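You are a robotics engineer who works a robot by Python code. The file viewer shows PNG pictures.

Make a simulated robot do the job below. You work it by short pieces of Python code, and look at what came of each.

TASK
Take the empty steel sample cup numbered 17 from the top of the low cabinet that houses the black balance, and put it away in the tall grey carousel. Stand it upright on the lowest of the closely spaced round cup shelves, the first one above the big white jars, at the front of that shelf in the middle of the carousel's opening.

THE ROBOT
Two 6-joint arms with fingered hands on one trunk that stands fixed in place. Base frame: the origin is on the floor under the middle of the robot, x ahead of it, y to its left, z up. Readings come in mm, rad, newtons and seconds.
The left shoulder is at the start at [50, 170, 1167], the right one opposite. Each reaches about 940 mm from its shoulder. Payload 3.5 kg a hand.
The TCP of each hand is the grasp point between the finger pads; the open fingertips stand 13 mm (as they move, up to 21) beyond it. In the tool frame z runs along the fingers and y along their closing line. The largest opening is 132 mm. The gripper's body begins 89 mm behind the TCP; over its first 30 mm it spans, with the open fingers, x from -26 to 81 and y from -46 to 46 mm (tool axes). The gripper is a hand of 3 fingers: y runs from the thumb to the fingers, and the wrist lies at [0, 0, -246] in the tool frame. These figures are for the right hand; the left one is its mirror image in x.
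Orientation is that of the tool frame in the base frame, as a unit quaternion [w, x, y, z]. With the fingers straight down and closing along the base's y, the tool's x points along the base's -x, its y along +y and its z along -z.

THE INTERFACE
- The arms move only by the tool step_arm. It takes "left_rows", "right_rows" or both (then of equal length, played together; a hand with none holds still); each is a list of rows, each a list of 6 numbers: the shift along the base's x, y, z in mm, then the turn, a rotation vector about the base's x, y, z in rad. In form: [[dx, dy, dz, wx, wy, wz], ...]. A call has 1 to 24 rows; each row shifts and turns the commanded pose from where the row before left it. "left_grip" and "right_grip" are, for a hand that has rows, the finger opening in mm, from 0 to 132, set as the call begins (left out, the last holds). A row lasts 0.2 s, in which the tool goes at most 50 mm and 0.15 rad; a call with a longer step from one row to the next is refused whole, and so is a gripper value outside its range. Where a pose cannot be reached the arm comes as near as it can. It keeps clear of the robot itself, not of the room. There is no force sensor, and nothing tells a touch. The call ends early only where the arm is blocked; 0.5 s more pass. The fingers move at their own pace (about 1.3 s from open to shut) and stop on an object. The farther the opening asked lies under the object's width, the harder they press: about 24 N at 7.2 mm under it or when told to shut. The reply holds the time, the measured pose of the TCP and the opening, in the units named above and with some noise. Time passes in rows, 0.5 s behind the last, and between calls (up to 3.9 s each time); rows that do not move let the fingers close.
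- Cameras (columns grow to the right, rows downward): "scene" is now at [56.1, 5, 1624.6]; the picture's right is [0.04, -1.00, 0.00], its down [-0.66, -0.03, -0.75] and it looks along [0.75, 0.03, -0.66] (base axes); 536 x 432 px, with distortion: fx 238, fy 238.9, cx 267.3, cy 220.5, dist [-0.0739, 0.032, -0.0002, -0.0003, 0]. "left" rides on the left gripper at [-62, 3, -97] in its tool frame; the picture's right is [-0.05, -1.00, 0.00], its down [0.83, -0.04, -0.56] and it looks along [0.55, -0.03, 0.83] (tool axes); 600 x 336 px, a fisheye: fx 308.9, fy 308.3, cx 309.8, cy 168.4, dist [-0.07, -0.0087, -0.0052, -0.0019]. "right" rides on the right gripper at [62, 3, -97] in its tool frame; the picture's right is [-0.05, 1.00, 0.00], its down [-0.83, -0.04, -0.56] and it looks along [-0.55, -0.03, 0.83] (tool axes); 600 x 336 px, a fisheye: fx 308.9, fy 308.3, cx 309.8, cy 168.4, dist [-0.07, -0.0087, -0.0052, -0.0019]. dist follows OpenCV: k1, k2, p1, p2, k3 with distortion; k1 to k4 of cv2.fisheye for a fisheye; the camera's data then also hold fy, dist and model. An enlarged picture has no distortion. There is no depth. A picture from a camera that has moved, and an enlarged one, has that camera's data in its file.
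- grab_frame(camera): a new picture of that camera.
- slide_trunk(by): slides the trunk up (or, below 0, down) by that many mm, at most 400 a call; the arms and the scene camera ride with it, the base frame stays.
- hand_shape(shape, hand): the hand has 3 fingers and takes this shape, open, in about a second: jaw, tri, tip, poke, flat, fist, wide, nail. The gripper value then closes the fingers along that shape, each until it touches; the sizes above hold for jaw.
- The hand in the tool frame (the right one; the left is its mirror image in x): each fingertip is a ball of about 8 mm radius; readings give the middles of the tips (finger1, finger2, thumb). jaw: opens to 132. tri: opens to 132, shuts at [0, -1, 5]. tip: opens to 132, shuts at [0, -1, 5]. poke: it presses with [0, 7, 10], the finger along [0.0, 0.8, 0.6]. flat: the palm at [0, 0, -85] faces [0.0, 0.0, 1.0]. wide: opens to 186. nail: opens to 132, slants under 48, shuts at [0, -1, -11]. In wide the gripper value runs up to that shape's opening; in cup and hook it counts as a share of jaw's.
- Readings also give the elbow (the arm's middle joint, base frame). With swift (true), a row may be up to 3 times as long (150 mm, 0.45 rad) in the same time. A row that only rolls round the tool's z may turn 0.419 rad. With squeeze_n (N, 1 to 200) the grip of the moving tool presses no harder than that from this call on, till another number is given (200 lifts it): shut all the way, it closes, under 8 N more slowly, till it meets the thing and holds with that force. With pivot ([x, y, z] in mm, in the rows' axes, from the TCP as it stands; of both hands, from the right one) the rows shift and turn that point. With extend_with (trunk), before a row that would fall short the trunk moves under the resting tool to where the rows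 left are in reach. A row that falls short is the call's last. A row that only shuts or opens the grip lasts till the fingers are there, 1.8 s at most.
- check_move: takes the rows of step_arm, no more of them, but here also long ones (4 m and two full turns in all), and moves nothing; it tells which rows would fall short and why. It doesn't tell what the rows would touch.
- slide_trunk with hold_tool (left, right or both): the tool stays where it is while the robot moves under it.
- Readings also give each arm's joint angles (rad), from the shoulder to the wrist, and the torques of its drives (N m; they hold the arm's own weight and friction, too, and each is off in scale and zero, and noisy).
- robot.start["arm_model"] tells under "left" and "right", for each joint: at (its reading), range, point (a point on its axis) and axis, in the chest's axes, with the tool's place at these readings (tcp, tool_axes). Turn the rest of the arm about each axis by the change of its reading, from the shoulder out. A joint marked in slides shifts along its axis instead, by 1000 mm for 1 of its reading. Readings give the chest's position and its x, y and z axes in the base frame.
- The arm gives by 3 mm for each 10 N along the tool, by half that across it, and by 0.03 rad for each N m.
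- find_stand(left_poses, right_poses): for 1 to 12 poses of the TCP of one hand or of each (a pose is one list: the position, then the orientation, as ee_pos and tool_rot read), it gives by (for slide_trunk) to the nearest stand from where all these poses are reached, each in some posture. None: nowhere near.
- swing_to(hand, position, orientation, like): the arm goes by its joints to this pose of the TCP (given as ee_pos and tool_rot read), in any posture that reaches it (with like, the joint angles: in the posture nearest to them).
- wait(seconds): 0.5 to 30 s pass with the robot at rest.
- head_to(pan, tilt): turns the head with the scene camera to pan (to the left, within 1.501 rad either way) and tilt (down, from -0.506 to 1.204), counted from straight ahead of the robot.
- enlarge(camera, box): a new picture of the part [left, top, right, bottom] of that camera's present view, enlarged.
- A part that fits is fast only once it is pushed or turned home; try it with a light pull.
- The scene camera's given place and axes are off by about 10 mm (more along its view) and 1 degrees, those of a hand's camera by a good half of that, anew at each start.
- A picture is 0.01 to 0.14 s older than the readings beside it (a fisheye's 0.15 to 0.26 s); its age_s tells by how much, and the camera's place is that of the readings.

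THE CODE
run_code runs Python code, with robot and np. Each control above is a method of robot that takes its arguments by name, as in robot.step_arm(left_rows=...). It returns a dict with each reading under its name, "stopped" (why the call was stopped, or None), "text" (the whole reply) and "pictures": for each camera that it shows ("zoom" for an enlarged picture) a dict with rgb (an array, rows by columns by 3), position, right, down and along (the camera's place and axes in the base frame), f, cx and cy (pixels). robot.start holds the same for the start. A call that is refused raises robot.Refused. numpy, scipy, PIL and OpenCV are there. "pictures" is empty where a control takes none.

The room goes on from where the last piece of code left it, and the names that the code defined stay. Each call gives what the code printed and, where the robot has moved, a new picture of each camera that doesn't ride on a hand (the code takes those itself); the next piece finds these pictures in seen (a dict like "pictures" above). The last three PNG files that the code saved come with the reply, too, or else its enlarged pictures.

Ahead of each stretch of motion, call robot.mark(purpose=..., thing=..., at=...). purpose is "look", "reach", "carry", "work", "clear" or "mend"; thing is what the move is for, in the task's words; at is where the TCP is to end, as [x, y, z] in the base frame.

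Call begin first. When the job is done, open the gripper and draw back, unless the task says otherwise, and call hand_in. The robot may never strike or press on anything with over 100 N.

Request:
begin()

```text
The code runs in /workdir/runs/start0.
time: 0.0
left_ee_pos: [386.7, 592.1, 1076.2]
left_tool_rot: [0.0, 0.001, 1.0, -0.001]
left_width: 131.8
left_shape: jaw
left_fingertips: [[-11.7, 74.0, 5.5], [11.8, 74.1, 5.0], [0.2, -75.1, 3.4]]
left_joint angles: [0.895, 1.855, 0.0, 0.141, 0.0, -1.855, 0.675]
left_joint torques: [-0.4, 10.9, -0.08, 6.32, -0.04, -0.17, 0.0]
left_elbow: [326.0, 517.0, 1295.8]
right_ee_pos: [442.1, -169.9, 1080.8]
right_tool_rot: [-0.002, 0.001, 1.0, 0.0]
right_width: 131.8
right_shape: jaw
right_fingertips: [[12.5, 74.7, 4.6], [-12.5, 73.5, 4.4], [-0.5, -75.1, 4.6]]
right_joint angles: [0.0, 1.958, 0.0, 0.003, 0.0, -1.962, -1.571]
right_joint torques: [0.3, 9.79, -0.62, 9.85, 0.01, 0.07, -0.03]
right_elbow: [351.7, -169.9, 1287.5]
trunk travel left (down, up): [-652.0, 58.0]
chest position: [0.7, 1.1, 1165.5]
chest axes: [[1.0, 0.0, -0.0006], [0.0, 1.0, -0.0005], [0.0006, 0.0005, 1.0]]
head pan, tilt: [0.044, 0.726]
at 0 s; pictures: scene
```

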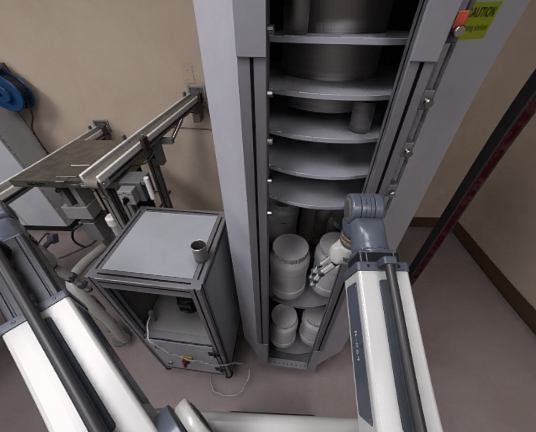

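```python
import json
print(robot.start.keys())
print(json.dumps(robot.start['arm_model'],default=str))
p=robot.start['pictures']['scene']
print({k:v for k,v in p.items() if k!='rgb'})
from PIL import Image
def save(p,name,s=1):
    im=Image.fromarray(p['rgb'])
    if s!=1: im=im.resize((im.width*s,im.height*s),Image.LANCZOS)
    im.save(name)
save(p,'s0.png',2)
z=robot.enlarge(camera='scene',box=[170,220,230,280]); z1=z['pictures']['zoom']; save(z1,'z1.png')
print({k:v for k,v in z1.items() if k!='rgb'})
z=robot.enlarge(camera='scene',box=[240,90,410,280]); z2=z['pictures']['zoom']; save(z2,'z2.png')
print({k:v for k,v in z2.items() if k!='rgb'})
```

```text
dict_keys(['stopped', 'text', 'time', 'left_ee_pos', 'left_tool_rot', 'left_width', 'left_shape', 'left_fingertips', 'left_joint angles', 'left_joint torques', 'left_elbow', 'right_ee_pos', 'right_tool_rot', 'right_width', 'right_shape', 'right_fingertips', 'right_joint angles', 'right_joint torques', 'right_elbow', 'trunk travel left (down, up)', 'chest position', 'chest axes', 'head pan, tilt', 'pictures', 'arm_model'])
{"left": {"at": [0.89623, 1.85511, 0.0, 0.1419, 0.0, -1.85511, 0.67457], "range": [[-1.8675, 1.8675], [0.66323, 2.40855], [0.0, 0.0], [0.0, 0.27925], [-2.86234, 2.86234], [-2.00713, 2.00713], [-3.00197, 3.00197]], "point": [[49.4, 169.4, -129.1], [49.3, 169.4, 0.9], [229.1, 394.2, 85.2], [326.1, 515.6, 130.8], [326.1, 515.6, 130.8], [386.1, 590.5, 158.9], [386.1, 590.6, 93.9]], "axis": [[-0.0006, -0.0005, 1.0], [0.781, -0.6246, 0.0001], [0.0, 0.0, 0.0], [0.5993, 0.7495, 0.2812], [-0.5993, -0.7495, -0.2812], [0.781, -0.6246, 0.0001], [-0.0006, -0.0005, 1.0]], "slides": [false, false, false, true, false, false, false], "tcp": [386.2, 590.7, -87.4], "tool_axes": [[-1.0, 0.0, -0.0006], [0.0, 1.0, 0.0005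], [0.0006, 0.0005, -1.0]]}, "right": {"at": [0.0, 1.95896, 0.0, 0.00401, 0.0, -1.96192, -1.5708], "range": [[-1.8675, 1.8675], [0.66323, 2.40855], [0.0, 0.0], [0.0, 0.27925], [-2.86234, 2.86234], [-2.00713, 2.00713], [-3.00197, 3.00197]], "point": [[49.4, -170.6, -129.3], [49.3, -170.6, 0.7], [326.9, -170.7, 114.4], [349.1, -170.7, 123.5], [349.1, -170.7, 123.5], [441.6, -170.7, 161.4], [441.5, -170.7, 96.4]], "axis": [[0.0006, 0.0005, -1.0], [0.0, -1.0, -0.0005], [0.0, 0.0, 0.0], [0.9254, -0.0002, 0.3791], [0.9254, -0.0002, 0.3791], [0.0, -1.0, -0.0005], [-0.0024, 0.0005, -1.0]], "slides": [false, false, false, true, false, false, false], "tcp": [441.0, -170.6, -84.9], "tool_axes": [[-1.0, 0.0001, 0.0024], [0.0001, 1.0, 0.0005], [-0.0024, 0.0005, -1.0]]}}
{'position': array([  56.1,    5. , 1624.6]), 'right': array([ 4.40e-02, -9.99e-01,  5.00e-04]), 'down': array([-0.6641, -0.0296, -0.7471]), 'along': array([ 0.7464,  0.0326, -0.6647]), 'f': 238.0, 'cx': 267.3, 'cy': 220.5, 'fy': 238.9, 'dist': array([-0.0739,  0.032 , -0.0002, -0.0003,  0.    ]), 'model': 'radial', 'age_s': 0.095}
{'position': array([  56.1,    5. , 1624.6]), 'right': array([ 4.40e-02, -9.99e-01,  5.00e-04]), 'down': array([-0.6641, -0.0296, -0.7471]), 'along': array([ 0.7464,  0.0326, -0.6647]), 'f': 1701.1, 'cx': 754.5, 'cy': 3.6, 'age_s': 0.095}
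{'position': array([  56.1,    5. , 1624.6]), 'right': array([ 4.40e-02, -9.99e-01,  5.00e-04]), 'down': array([-0.6641, -0.0296, -0.7471]), 'along': array([ 0.7464,  0.0326, -0.6647]), 'f': 527.2, 'cx': 134.6, 'cy': 298.8, 'age_s': 0.095}
at 0 s; pictures: s0.png, z1.png, z2.png
```

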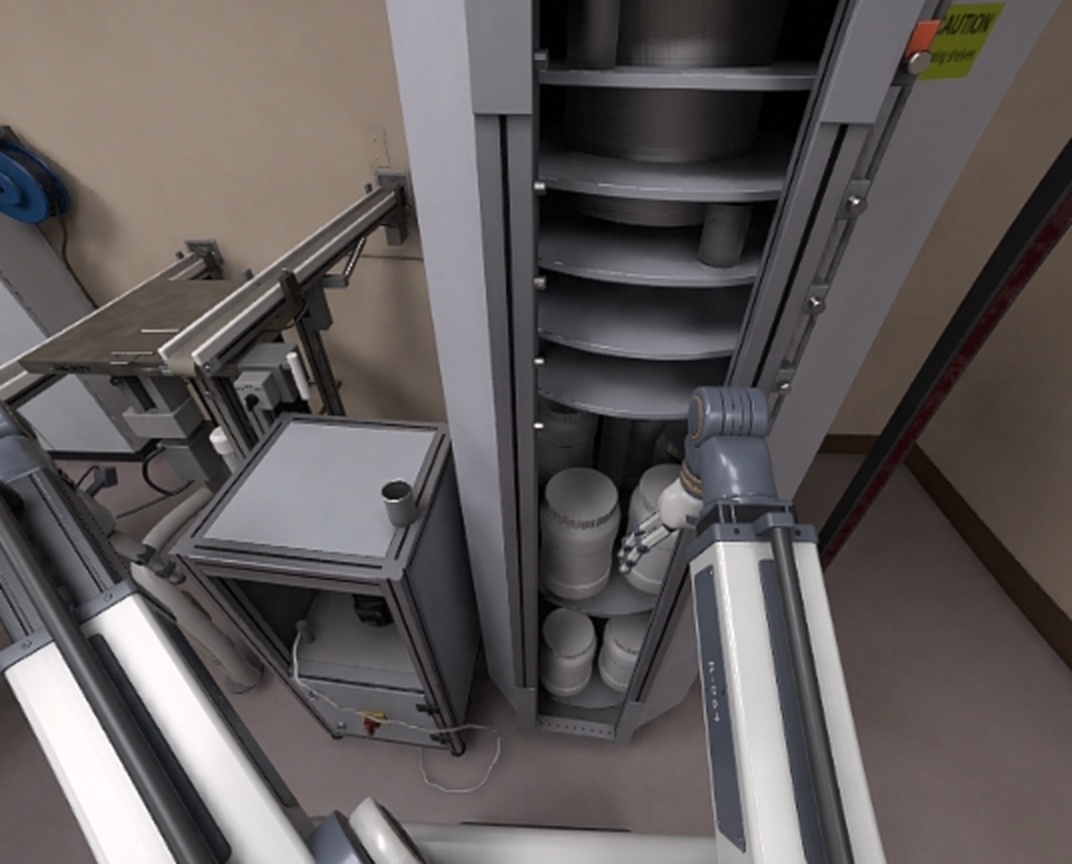

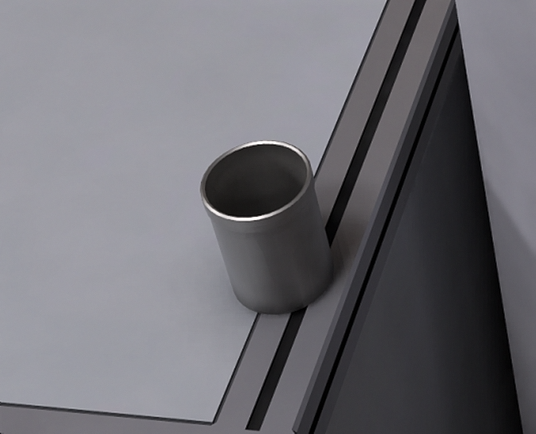

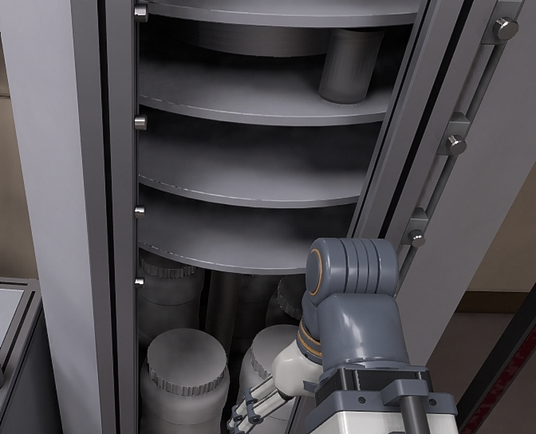

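```python
L0=robot.grab_frame(camera='left')['pictures']['left']; save(L0,'l0.png',2)
R0=robot.grab_frame(camera='right')['pictures']['right']; save(R0,'r0.png',2)
S0=robot.start['pictures']['scene']
for p in (L0,R0): print({k:v for k,v in p.items() if k!='rgb'})
```

```text
{'position': array([ 449.4,  594.7, 1175. ]), 'right': array([ 5.240e-02, -9.986e-01,  1.000e-04]), 'down': array([-0.83  , -0.0434,  0.5561]), 'along': array([-0.5553, -0.0292, -0.8311]), 'f': 308.9, 'cx': 309.8, 'cy': 168.4, 'fy': 308.3, 'dist': array([-0.07  , -0.0087, -0.0052, -0.0019]), 'model': 'fisheye', 'age_s': 0.219}
{'position': array([ 380. , -166.2, 1178.6]), 'right': array([ 0.0522,  0.9986, -0.0011]), 'down': array([ 0.8325, -0.0429,  0.5524]), 'along': array([ 0.5515, -0.0297, -0.8336]), 'f': 308.9, 'cx': 309.8, 'cy': 168.4, 'fy': 308.3, 'dist': array([-0.07  , -0.0087, -0.0052, -0.0019]), 'model': 'fisheye', 'age_s': 0.232}
at 0 s; pictures: l0.png, r0.png
```

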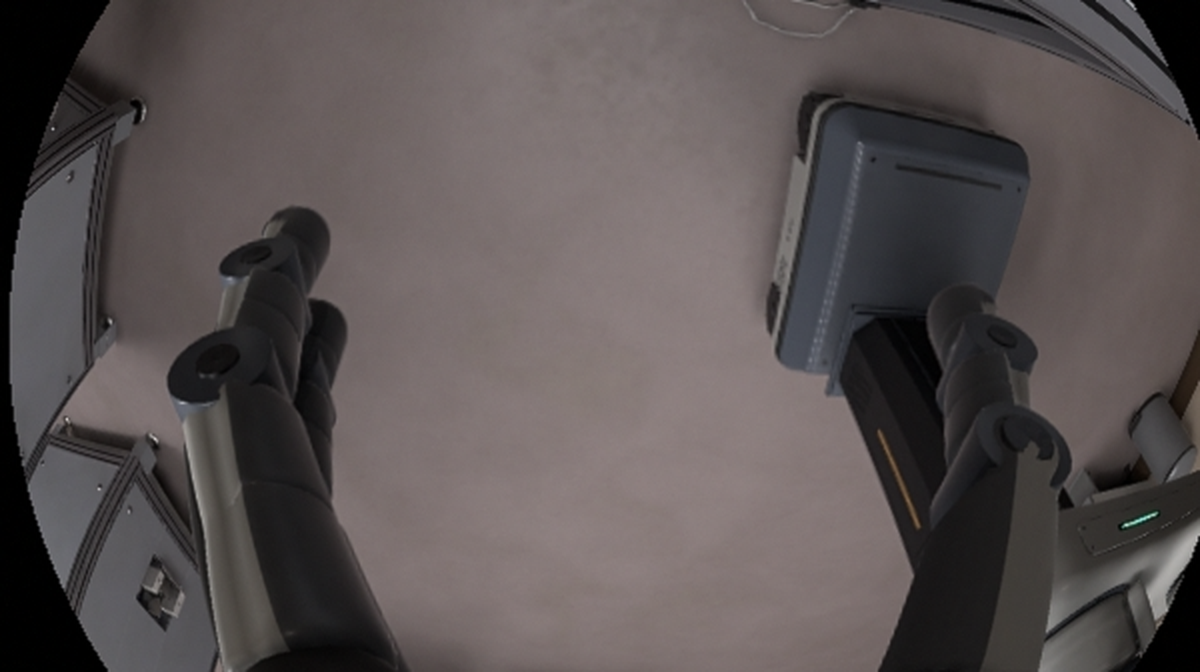

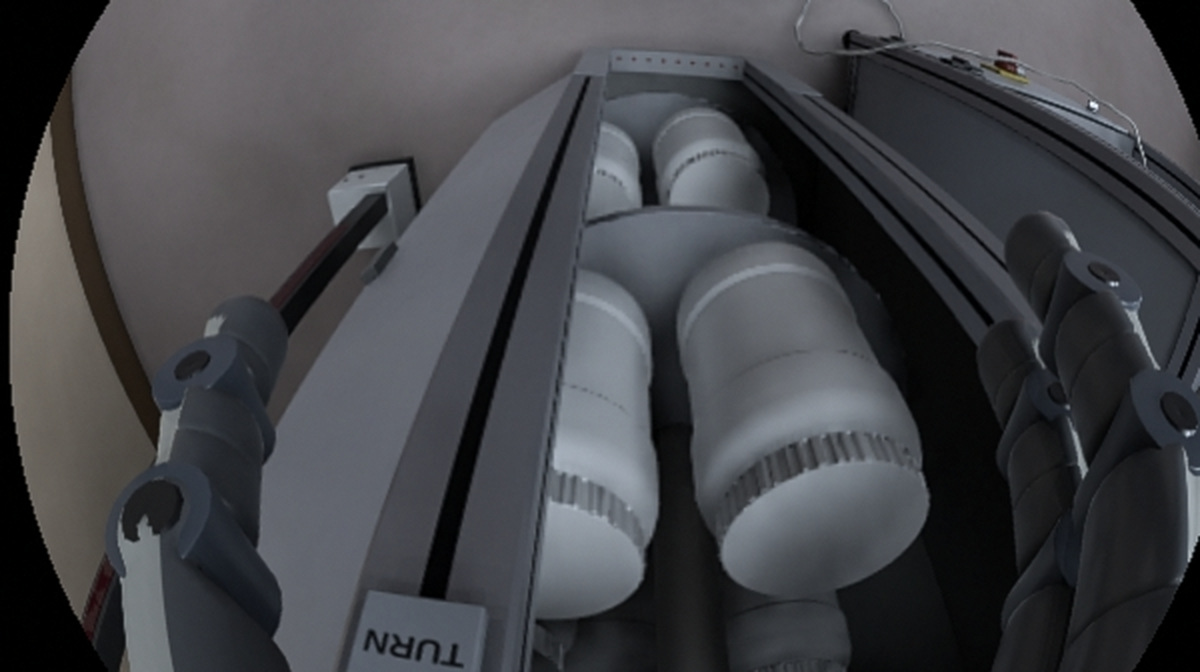

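```python
import cv2
from scipy.spatial.transform import Rotation as Rot
def ray(p,u,v):
    f=p['f']; fy=p.get('fy',f)
    K=np.array([[f,0,p['cx']],[0,fy,p['cy']],[0,0,1.]])
    pt=np.array([[[u,v]]],float)
    m=p.get('model')
    if m=='fisheye': n=cv2.fisheye.undistortPoints(pt,K,np.array(p['dist'],float))[0,0]
    elif m=='radial': n=cv2.undistortPointsIter(pt,K,np.array(p['dist'],float),None,None,(3,100,1e-9))[0,0]
    else: n=np.array([(u-p['cx'])/f,(v-p['cy'])/fy])
    d=n[0]*np.array(p['right'])+n[1]*np.array(p['down'])+np.array(p['along'])
    return np.array(p['position'],float),d/np.linalg.norm(d)
def proj(p,X):
    X=np.atleast_2d(np.array(X,float))-p['position']
    c=np.stack([X@p['right'],X@p['down'],X@p['along']],1)
    f=p['f']; fy=p.get('fy',f); m=p.get('model')
    if m=='fisheye':
        r=np.hypot(c[:,0],c[:,1]); th=np.arctan2(r,c[:,2]); k=p['dist']
        td=th*(1+k[0]*th**2+k[1]*th**4+k[2]*th**6+k[3]*th**8)
        x=c[:,0]/r*td; y=c[:,1]/r*td
    else:
        x=c[:,0]/c[:,2]; y=c[:,1]/c[:,2]
        if m=='radial':
            k=p['dist']; r2=x*x+y*y; s=1+k[0]*r2+k[1]*r2**2+k[4]*r2**3
            x,y=x*s+2*k[2]*x*y+k[3]*(r2+2*x*x), y*s+k[2]*(r2+2*y*y)+2*k[3]*x*y
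    return np.stack([f*x+p['cx'],fy*y+p['cy']],1)
def onz(p,u,v,z):
    o,d=ray(p,u,v); return o+d*(z-o[2])/d[2]
def onx(p,u,v,x):
    o,d=ray(p,u,v); return o+d*(x-o[0])/d[0]
def tri(*obs):
    A=np.zeros((3,3));b=np.zeros(3);rs=[]
    for p,u,v in obs:
        o,d=ray(p,u,v);M=np.eye(3)-np.outer(d,d);A+=M;b+=M@o;rs.append((o,M))
    X=np.linalg.solve(A,b)
    return X.round(1),[round(float(np.linalg.norm(M@(X-o))),1) for o,M in rs]
def zoom(cam,box,name):
    z=robot.enlarge(camera=cam,box=box)['pictures']['zoom']; save(z,name,2); return z
za=zoom('scene',[200,310,330,415],'za.png')
zb=zoom('right',[280,0,560,130],'zb.png')
zc=zoom('scene',[250,200,360,330],'zc.png')
print(za['rgb'].shape,zb['rgb'].shape,zc['rgb'].shape)
```

```text
(434, 536, 3) (600, 600, 3) (434, 536, 3)
at 0 s; pictures: za.png, zb.png, zc.png
```

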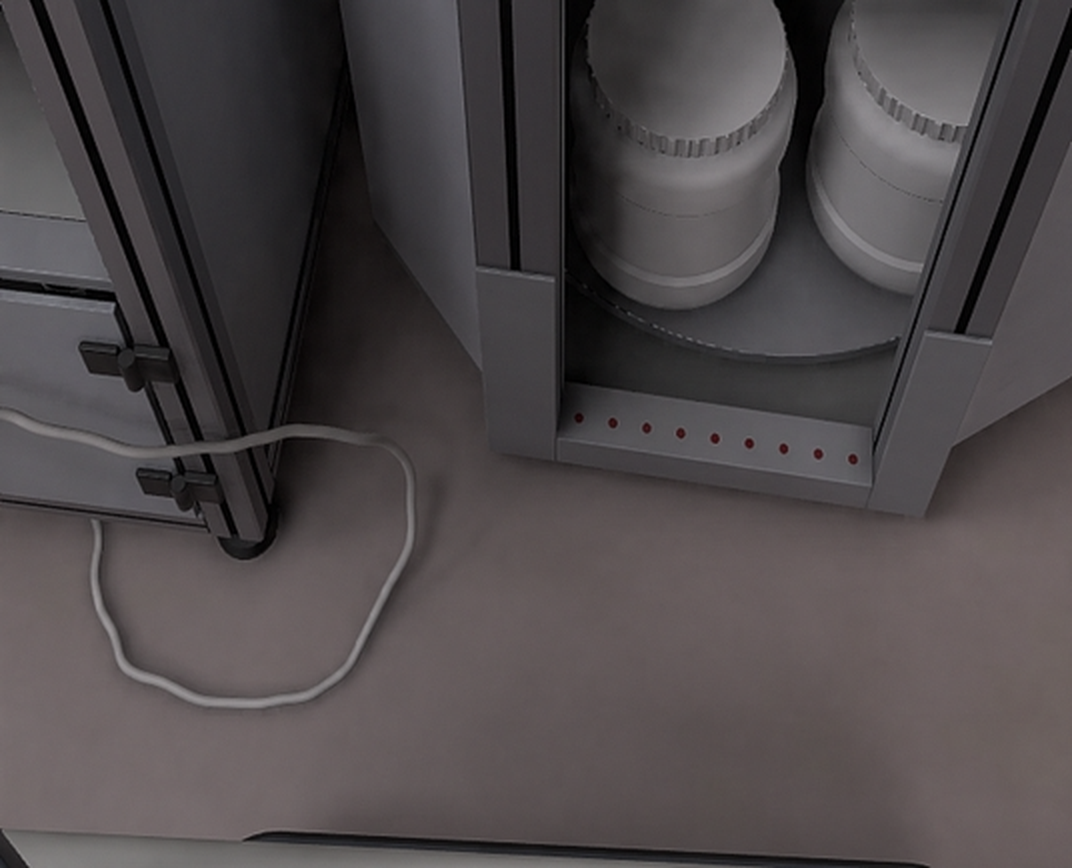

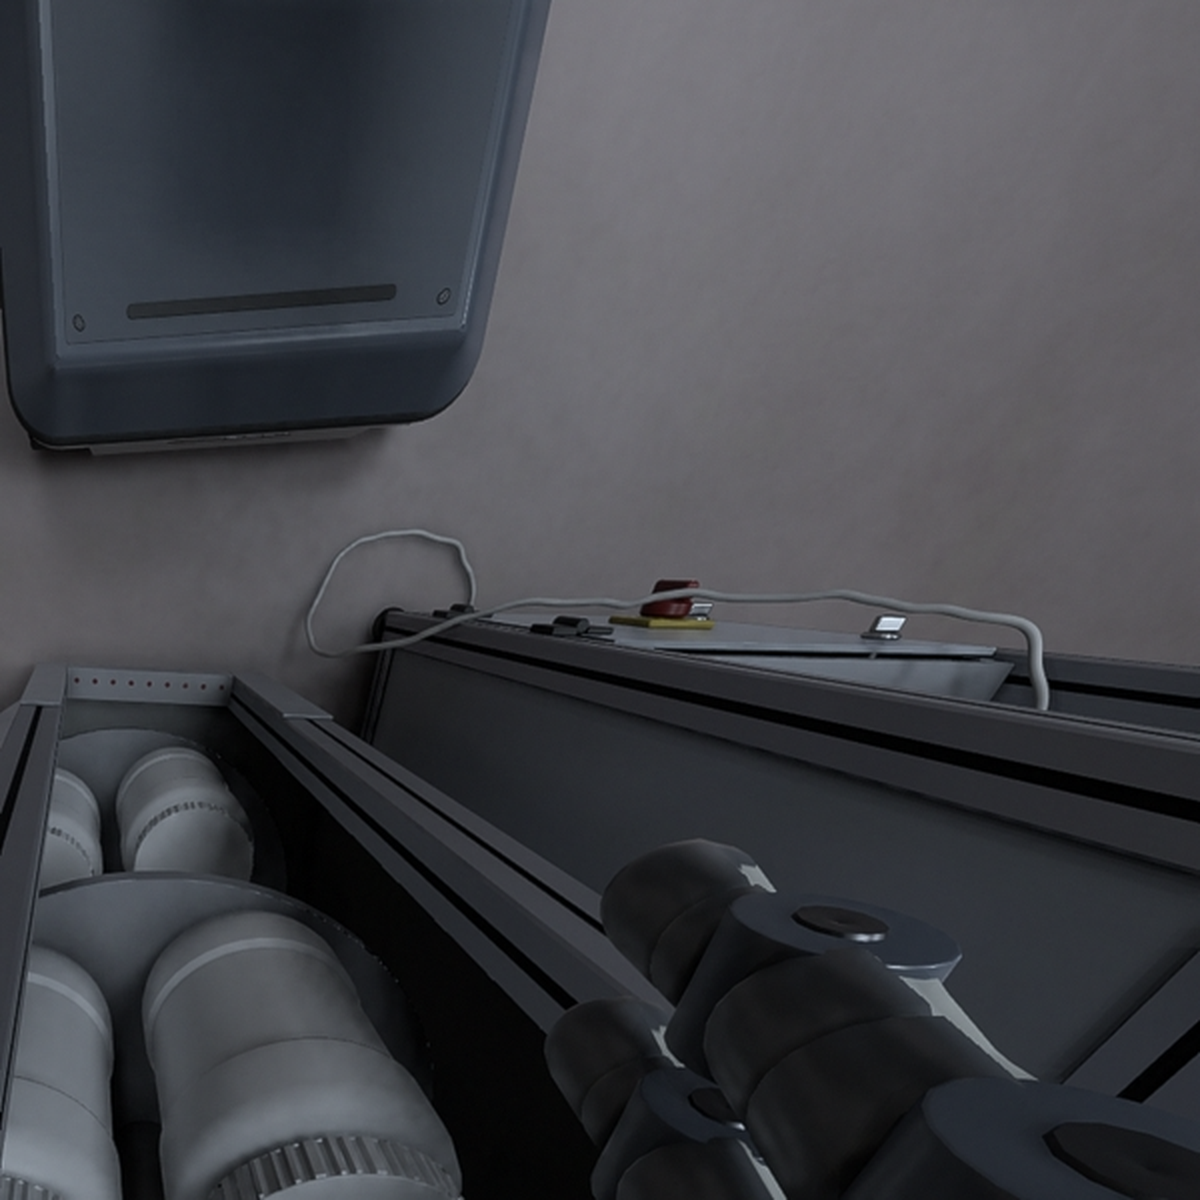

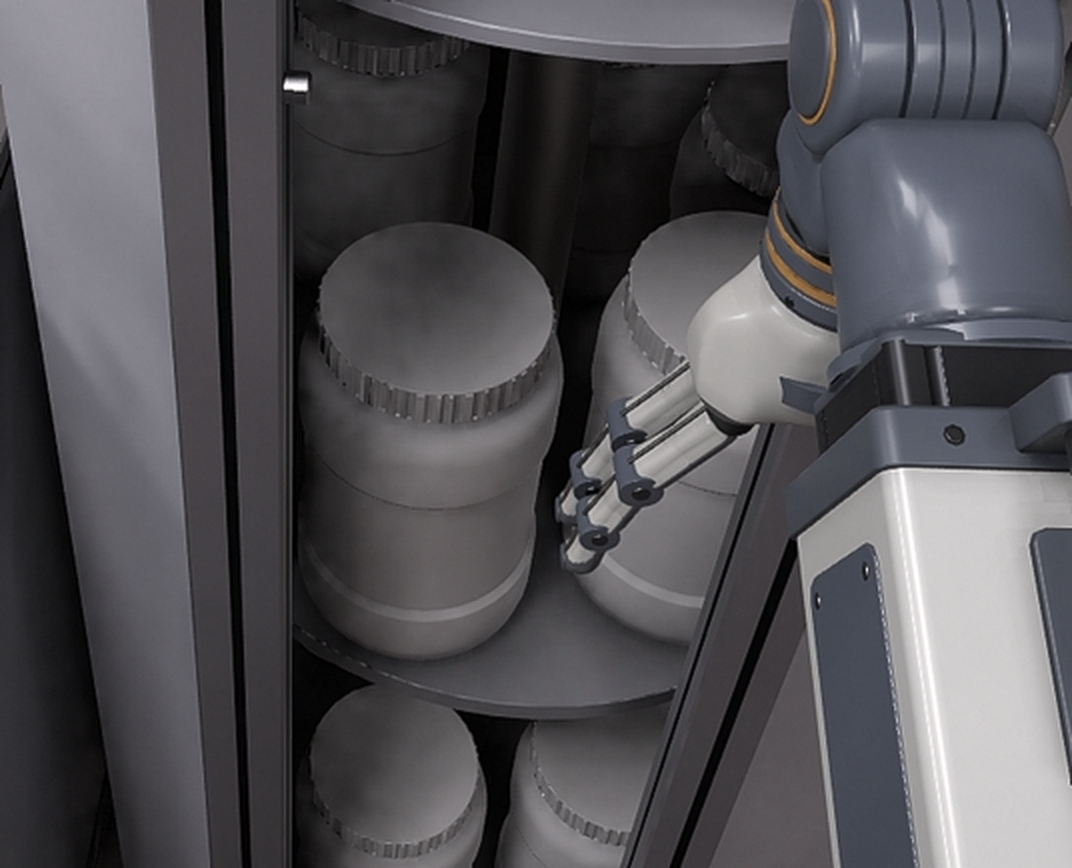

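```python
print(tri((za,579/2,418/2),(zb,221/2,688/2)))
print(tri((za,853/2,459/2),(zb,77/2,680/2)))
print('L post floor',onz(za,495/2,452/2,0),onz(za,555/2,460/2,0),'R',onz(za,868/2,510/2,0),onz(za,925/2,516/2,0))
print('cab foot',onz(za,245/2,535/2,0))
print('plate L top', tri((za,477/2,266/2),(zb,333/2,718/2)), tri((za,555/2,279/2),(zb,284/2,715/2)))
print('plate R top', tri((za,926/2,333/2),(zb,61/2,705/2)), tri((za,992/2,340/2),(zb,21/2,704/2)))
zd=zoom('scene',[70,195,245,320],'zd.png')
ze=zoom('scene',[255,130,385,230],'ze.png')
zf=zoom('scene',[230,0,430,160],'zf.png')
```

```text
(array([524. ,  13.8, 141.7]), [10.9, 10.9])
(array([ 508.2, -181.8,  127.3]), [9.9, 9.9])
L post floor [532.68277542  71.15440798   0.        ] [529.26128947  24.35618044   0.        ] R [ 506.22616557 -215.08244143    0.        ] [ 504.16744956 -258.00611338    0.        ]
cab foot [ 4.69054801e+02  2.55792390e+02 -2.27373675e-13]
plate L top (array([514.9,  76.7, 431.2]), [9.6, 9.6]) (array([511.1,  28.9, 425.3]), [9.3, 9.3])
plate R top (array([ 496.5, -196.8,  400.5]), [9.0, 9.0]) (array([ 495.5, -238.2,  393.7]), [8.1, 8.1])
at 0 s; pictures: zd.png, ze.png, zf.png
```

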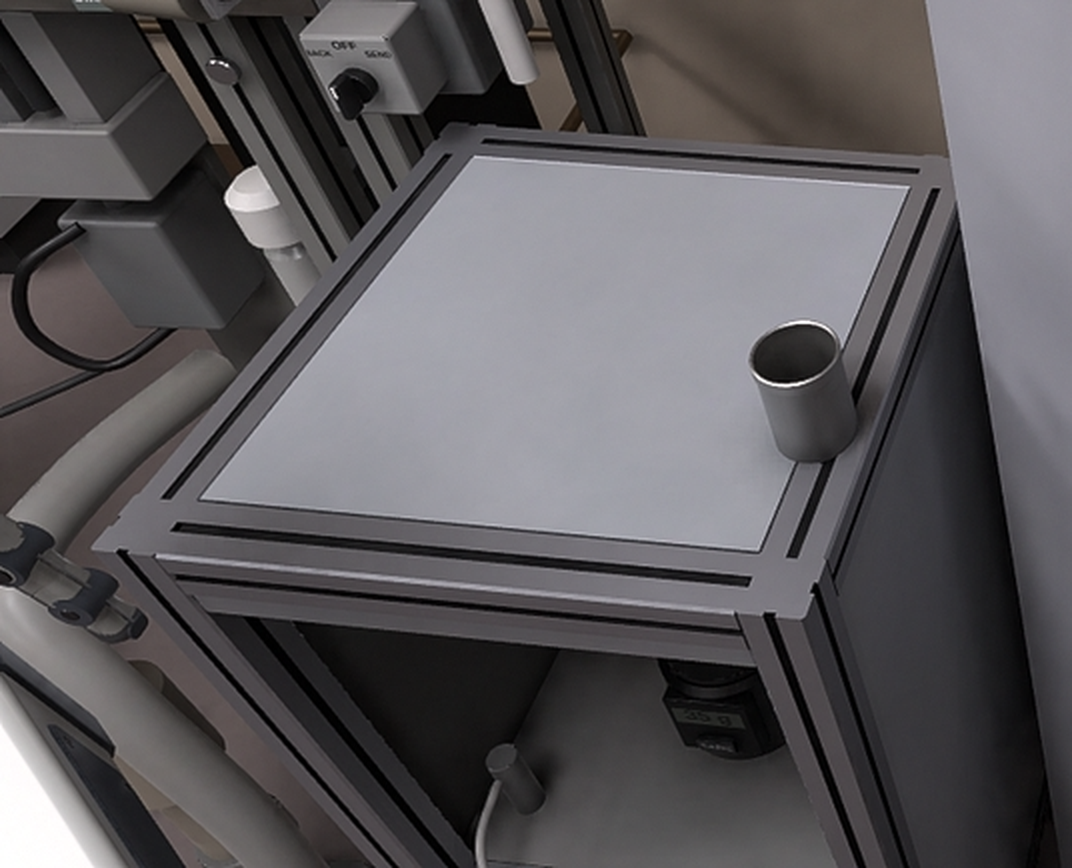

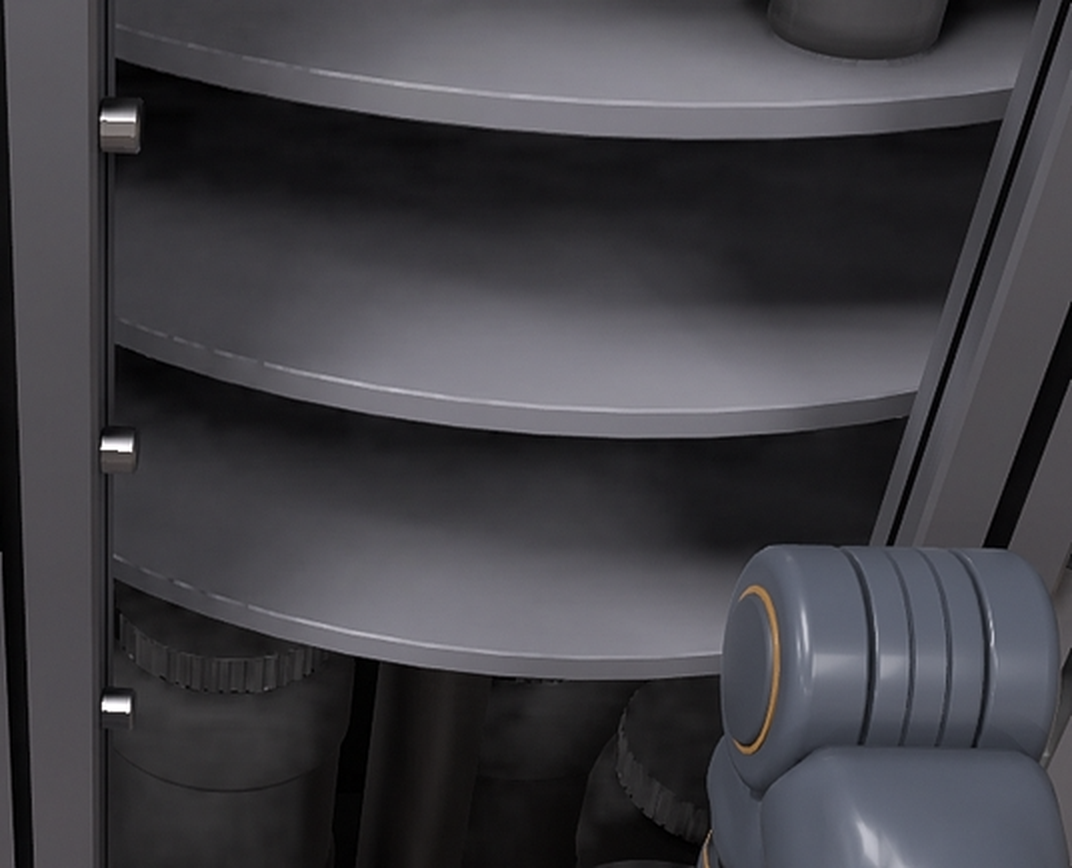

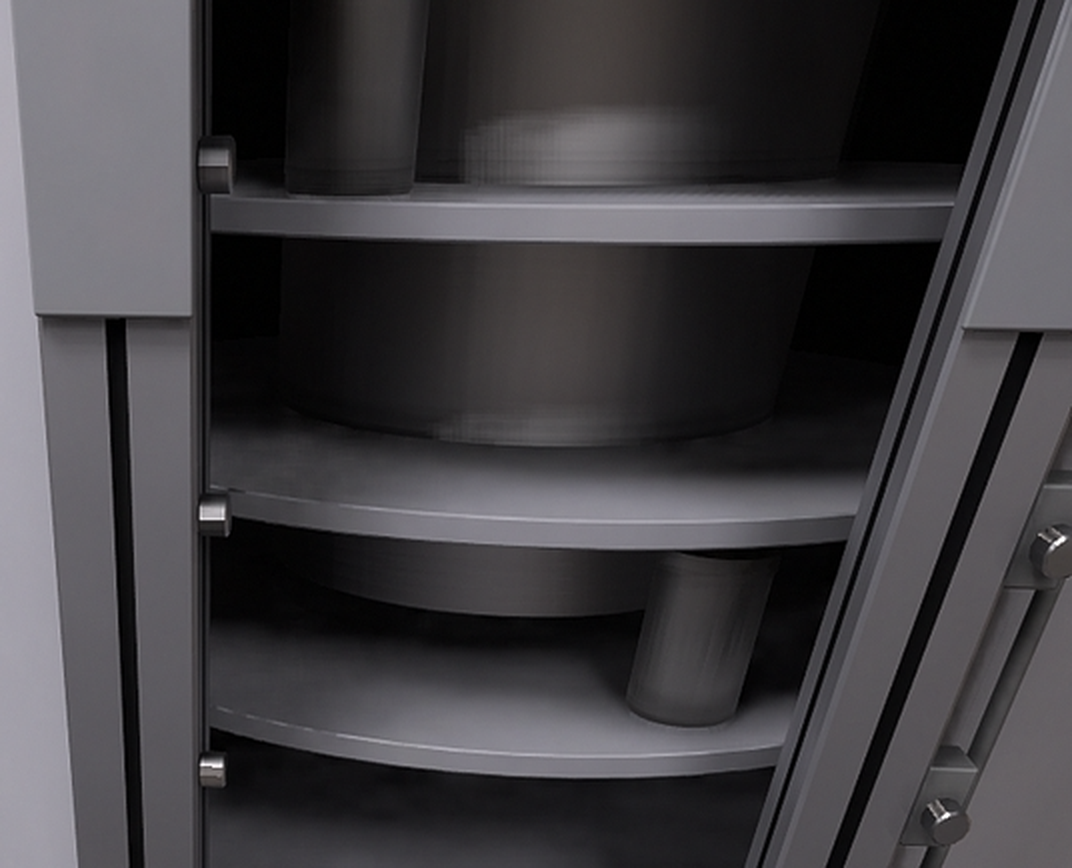

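```python
print('foot corner',onz(za,262/2,540/2,20))
for z in (700,750,800,850,900):
    print(z,[onz(zd,u/2,v/2,z).round() for u,v in [(808,617),(92,548),(448,124),(950,157)]])
for z in (750,800,850):
    print('cup base',z,onz(z1,283,313,z).round(),onz(z1,233,290,z).round(),onz(z1,333,265,z).round())
for x in (540,560,580,600):
    print(x,[onx(ze,u/2,v/2,x).round() for u,v in [(600,655),(600,678),(640,410),(640,436),(700,105),(700,138)]],[onx(zf,u/2,v/2,x).round() for u,v in [(600,520),(620,204)]])
print('pins',[onx(ze,u/2,v/2,545).round() for u,v in [(118,708),(118,450),(120,125)]],[onx(zf,u/2,v/2,545).round() for u,v in [(214,514),(215,165)]])
```

```text
foot corner [461.35302594 239.53532795  20.        ]
700 [array([620., 326., 700.]), array([656., 902., 700.]), array([1195.,  864.,  700.]), array([1163.,  317.,  700.])]
750 [array([589., 309., 750.]), array([623., 854., 750.]), array([1133.,  818.,  750.]), array([1104.,  300.,  750.])]
800 [array([559., 291., 800.]), array([591., 805., 800.]), array([1072.,  771.,  800.]), array([1044.,  283.,  800.])]
850 [array([528., 274., 850.]), array([558., 757., 850.]), array([1010.,  725.,  850.]), array([984., 266., 850.])]
900 [array([498., 257., 900.]), array([526., 708., 900.]), array([948., 678., 900.]), array([924., 249., 900.])]
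cup base 750 [726. 337. 750.] [743. 374. 750.] [767. 314. 750.]
cup base 800 [688. 318. 800.] [704. 353. 800.] [726. 296. 800.]
cup base 850 [650. 299. 850.] [665. 332. 850.] [685. 279. 850.]
540 [array([ 540., -133., 1247.]), array([ 540., -134., 1238.]), array([ 540., -129., 1337.]), array([ 540., -130., 1328.]), array([ 540., -127., 1426.]), array([ 540., -129., 1417.])] [array([ 540., -115., 1511.]), array([ 540., -103., 1599.])]
560 [array([ 560., -138., 1232.]), array([ 560., -140., 1222.]), array([ 560., -134., 1325.]), array([ 560., -136., 1316.]), array([ 560., -133., 1418.]), array([ 560., -134., 1409.])] [array([ 560., -120., 1506.]), array([ 560., -107., 1597.])]
580 [array([ 580., -144., 1216.]), array([ 580., -146., 1206.]), array([ 580., -140., 1313.]), array([ 580., -141., 1303.]), array([ 580., -138., 1409.]), array([ 580., -140., 1400.])] [array([ 580., -125., 1502.]), array([ 580., -112., 1596.])]
600 [array([ 600., -150., 1201.]), array([ 600., -151., 1190.]), array([ 600., -145., 1301.]), array([ 600., -147., 1291.]), array([ 600., -143., 1401.]), array([ 600., -145., 1391.])] [array([ 600., -130., 1497.]), array([ 600., -116., 1595.])]
pins [array([ 545.,   20., 1216.]), array([ 545.,   21., 1316.]), array([ 545.,   21., 1416.])] [array([ 545.,   21., 1510.]), array([ 545.,   22., 1607.])]
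at 0 s; pictures: none, as the robot has not moved
```

```python
from scipy.optimize import least_squares
from PIL import ImageDraw
zg=zoom('scene',[180,232,220,270],'zg.png')
print({k:v for k,v in zg.items() if k!='rgb'})
st=robot.start
def Rq(q): return Rot.from_quat([q[1],q[2],q[3],q[0]])
def qR(R): q=R.as_quat(); return [float(q[3]),float(q[0]),float(q[1]),float(q[2])]
def overlay(p,pts,name,s=2,lines=()):
    im=Image.fromarray(p['rgb']).resize((p['rgb'].shape[1]*s,p['rgb'].shape[0]*s),Image.LANCZOS); d=ImageDraw.Draw(im)
    for P in pts:
        u,v=(proj(p,P)[0]+.5)*s-.5; d.ellipse([u-3,v-3,u+3,v+3],outline=(255,0,0))
    for Ln in lines:
        uv=(proj(p,Ln)+.5)*s-.5; d.line([tuple(a) for a in uv],fill=(0,255,0),width=1)
    im.save(name)
def circ(c,r,n=60):
    t=np.linspace(0,2*np.pi,n); return np.stack([c[0]+r*np.cos(t),c[1]+r*np.sin(t),c[2]+0*t],1)
zh=zoom('scene',[300,185,410,295],'zh.png')
R=Rq(st['right_tool_rot']); P=np.array(st['right_ee_pos'])
tips=[P+R.apply(t) for t in st['right_fingertips']]
overlay(zh,tips+[P,P+R.apply([0,0,-246])],'zh.png',lines=[circ(P+R.apply([0,0,-k]),35) for k in (138,170)])
zi=zoom('right',[150,250,290,336],'zi.png')
```

```text
{'position': array([  56.1,    5. , 1624.6]), 'right': array([ 4.40e-02, -9.99e-01,  5.00e-04]), 'down': array([-0.6641, -0.0296, -0.7471]), 'along': array([ 0.7464,  0.0326, -0.6647]), 'f': 2688.7, 'cx': 1034.7, 'cy': -130.4, 'age_s': 0.095}
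at 0 s; pictures: zg.png, zh.png, zi.png
```

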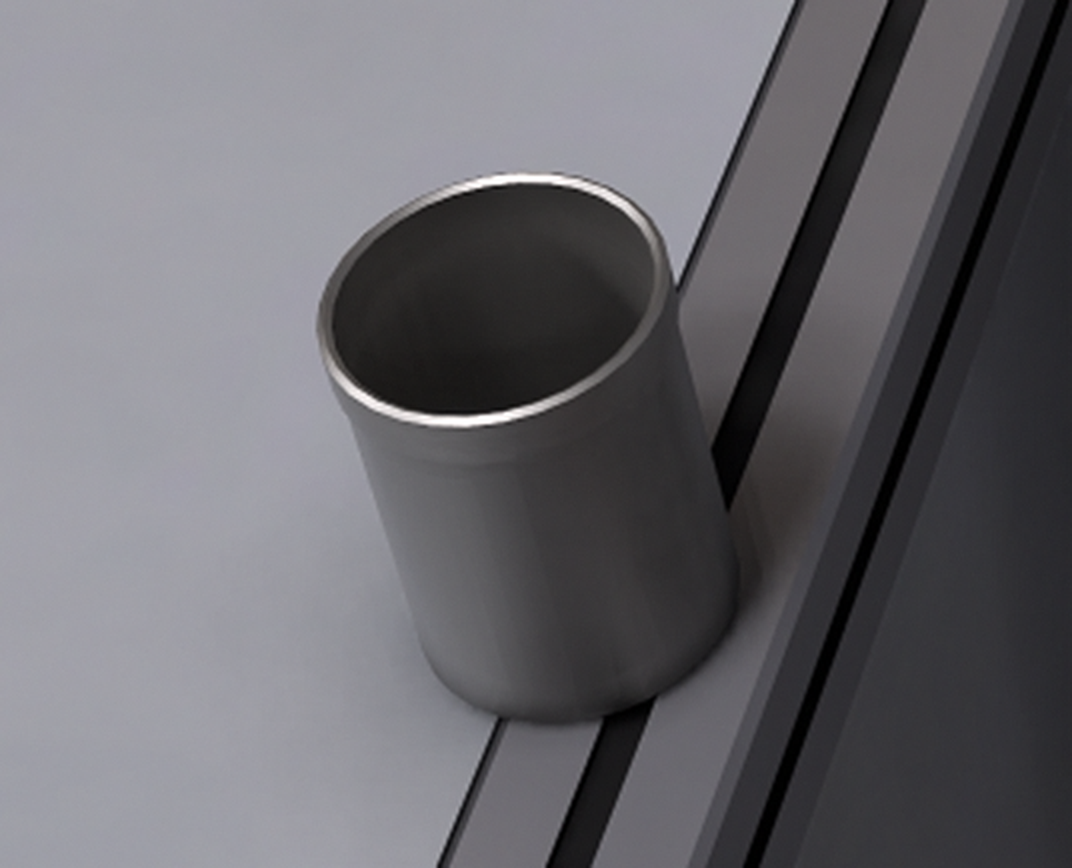

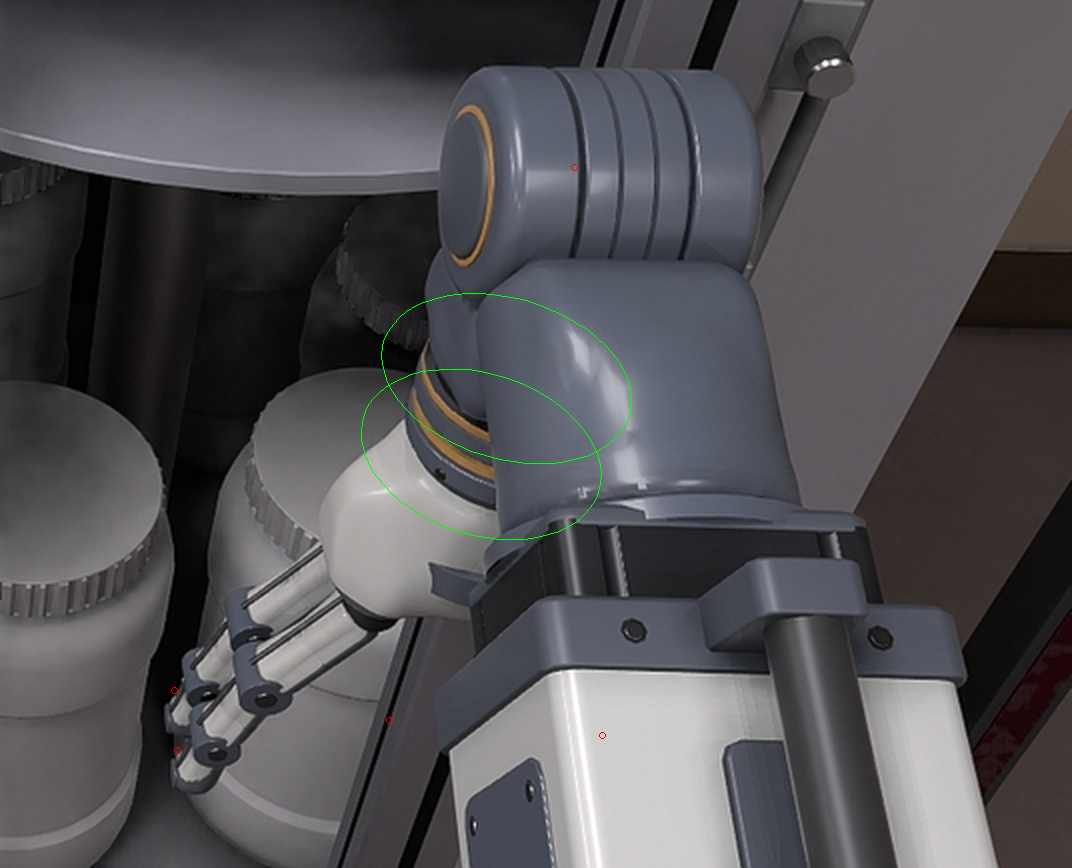

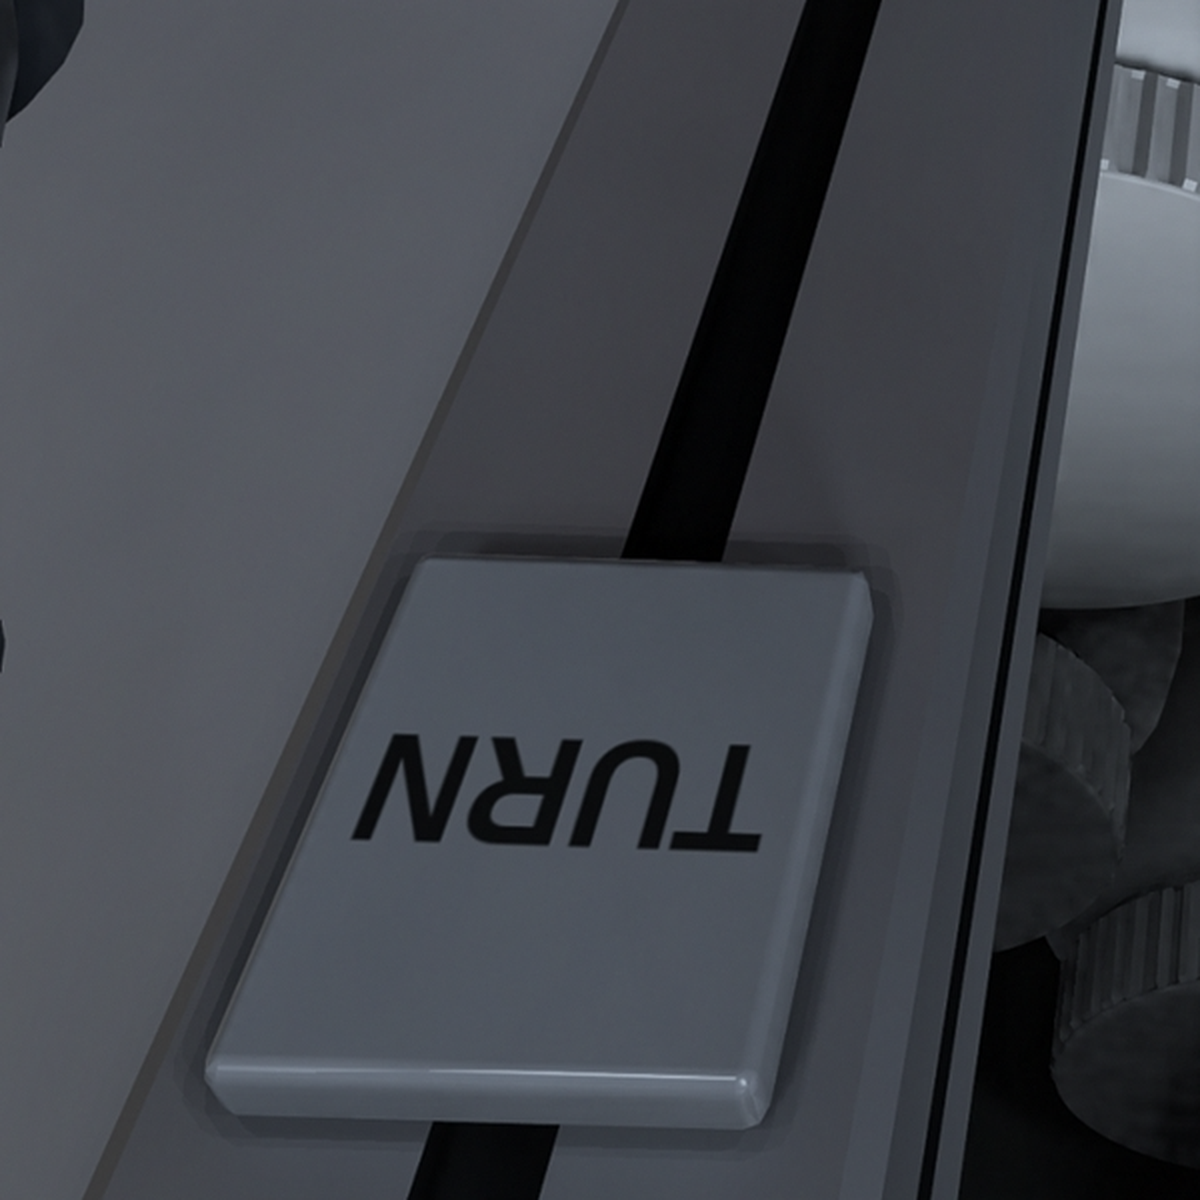

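```python
rim=[(318,320),(335,275),(380,225),(450,185),(530,172),(600,185),(655,225),(669,265),(655,320),(610,372),(540,412),(460,428),(390,417),(340,382)]
base=[(425,660),(455,695),(500,717),(555,724),(610,716),(660,695),(710,655),(735,615)]
def fitcirc(P):
    A=np.c_[2*P[:,:2],np.ones(len(P))]; s=np.linalg.lstsq(A,(P[:,:2]**2).sum(1),rcond=None)[0]
    r=np.sqrt(s[2]+s[0]**2+s[1]**2); return s[:2].round(1),round(r,1),np.std(np.hypot(*(P[:,:2]-s[:2]).T)).round(2)
for z in (930,950,970): print('base',z,fitcirc(np.array([onz(zg,u/2,v/2,z) for u,v in base])))
for z in (1000,1010,1020,1030,1040): print('rim',z,fitcirc(np.array([onz(zg,u/2,v/2,z) for u,v in rim])))
def Rtool(head,pitch):
    # pitch: down from level, deg; camera of the left hand on top
    R0=Rot.from_matrix(np.array([[0,0,1],[0,1,0],[-1,0,0]],float))
    return Rot.from_euler('z',head,degrees=True)*Rot.from_euler('y',pitch,degrees=True)*R0
print(Rtool(0,90).as_matrix().round(2))
print(robot.find_stand(left_poses=[[590,255,995]+qR(Rtool(-40,3)),[515,320,1030]+qR(Rtool(-40,3))])['text'])
print(robot.find_stand(left_poses=[[600,-110,1270]+qR(Rtool(0,3)),[470,-105,1270]+qR(Rtool(0,3))])['text'])
# right side obstacles
print('pole foot',onz(R0,375/2,165/2,0), 'pole',[ray(S0,u,v)[1].round(3) for u,v in [(412,280),(535,85)]])
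```

```text
base 930 (array([612.9, 274.5]), np.float64(26.3), np.float64(0.12))
base 950 (array([596.8, 266.7]), np.float64(25.5), np.float64(0.11))
base 970 (array([580.8, 259. ]), np.float64(24.8), np.float64(0.11))
rim 1000 (array([615.4, 276. ]), np.float64(26.7), np.float64(0.22))
rim 1010 (array([606.4, 271.7]), np.float64(26.3), np.float64(0.22))
rim 1020 (array([597.5, 267.4]), np.float64(25.9), np.float64(0.21))
rim 1030 (array([588.5, 263. ]), np.float64(25.5), np.float64(0.21))
rim 1040 (array([579.6, 258.7]), np.float64(25.0), np.float64(0.21))
[[-1.  0.  0.]
 [ 0.  1.  0.]
 [-0.  0. -1.]]
by: 0.0
by: -200.0
pole foot [ 698.52622138 -700.38865683    0.        ] pole [array([ 0.5  , -0.497, -0.709]), array([ 0.723, -0.678, -0.137])]
at 0 s; pictures: scene
```

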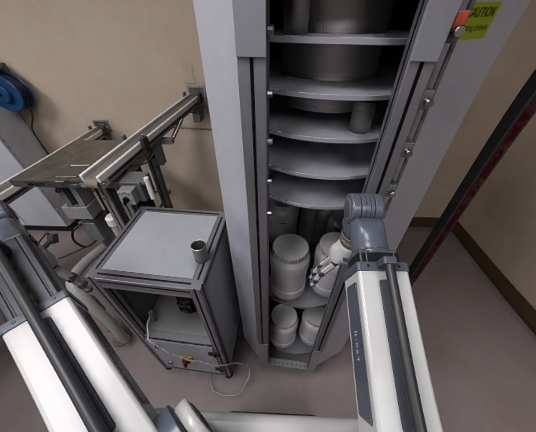

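```python
zj=zoom('right',[60,180,400,336],'zj.png')
zk=zoom('scene',[350,90,470,260],'zk.png')
# right post front face from right camera: edges in R0
for x in (480,490,500,510):
    print(x,[onx(zi,u/2,v/2,x).round() for u,v in [(425,557),(865,570),(208,1070),(755,1085),(400,510),(965,510)]])
```

```text
480 [array([ 480., -222., 1117.]), array([ 480., -197., 1119.]), array([ 480., -223., 1142.]), array([ 480., -197., 1143.]), array([ 480., -225., 1114.]), array([ 480., -192., 1115.])]
490 [array([ 490., -228., 1111.]), array([ 490., -200., 1113.]), array([ 490., -228., 1138.]), array([ 490., -200., 1139.]), array([ 490., -231., 1108.]), array([ 490., -195., 1109.])]
500 [array([ 500., -234., 1105.]), array([ 500., -203., 1107.]), array([ 500., -234., 1134.]), array([ 500., -203., 1136.]), array([ 500., -237., 1101.]), array([ 500., -197., 1103.])]
510 [array([ 510., -239., 1099.]), array([ 510., -206., 1101.]), array([ 510., -240., 1131.]), array([ 510., -206., 1132.]), array([ 510., -243., 1095.]), array([ 510., -200., 1096.])]
at 0 s; pictures: zj.png, zk.png
```

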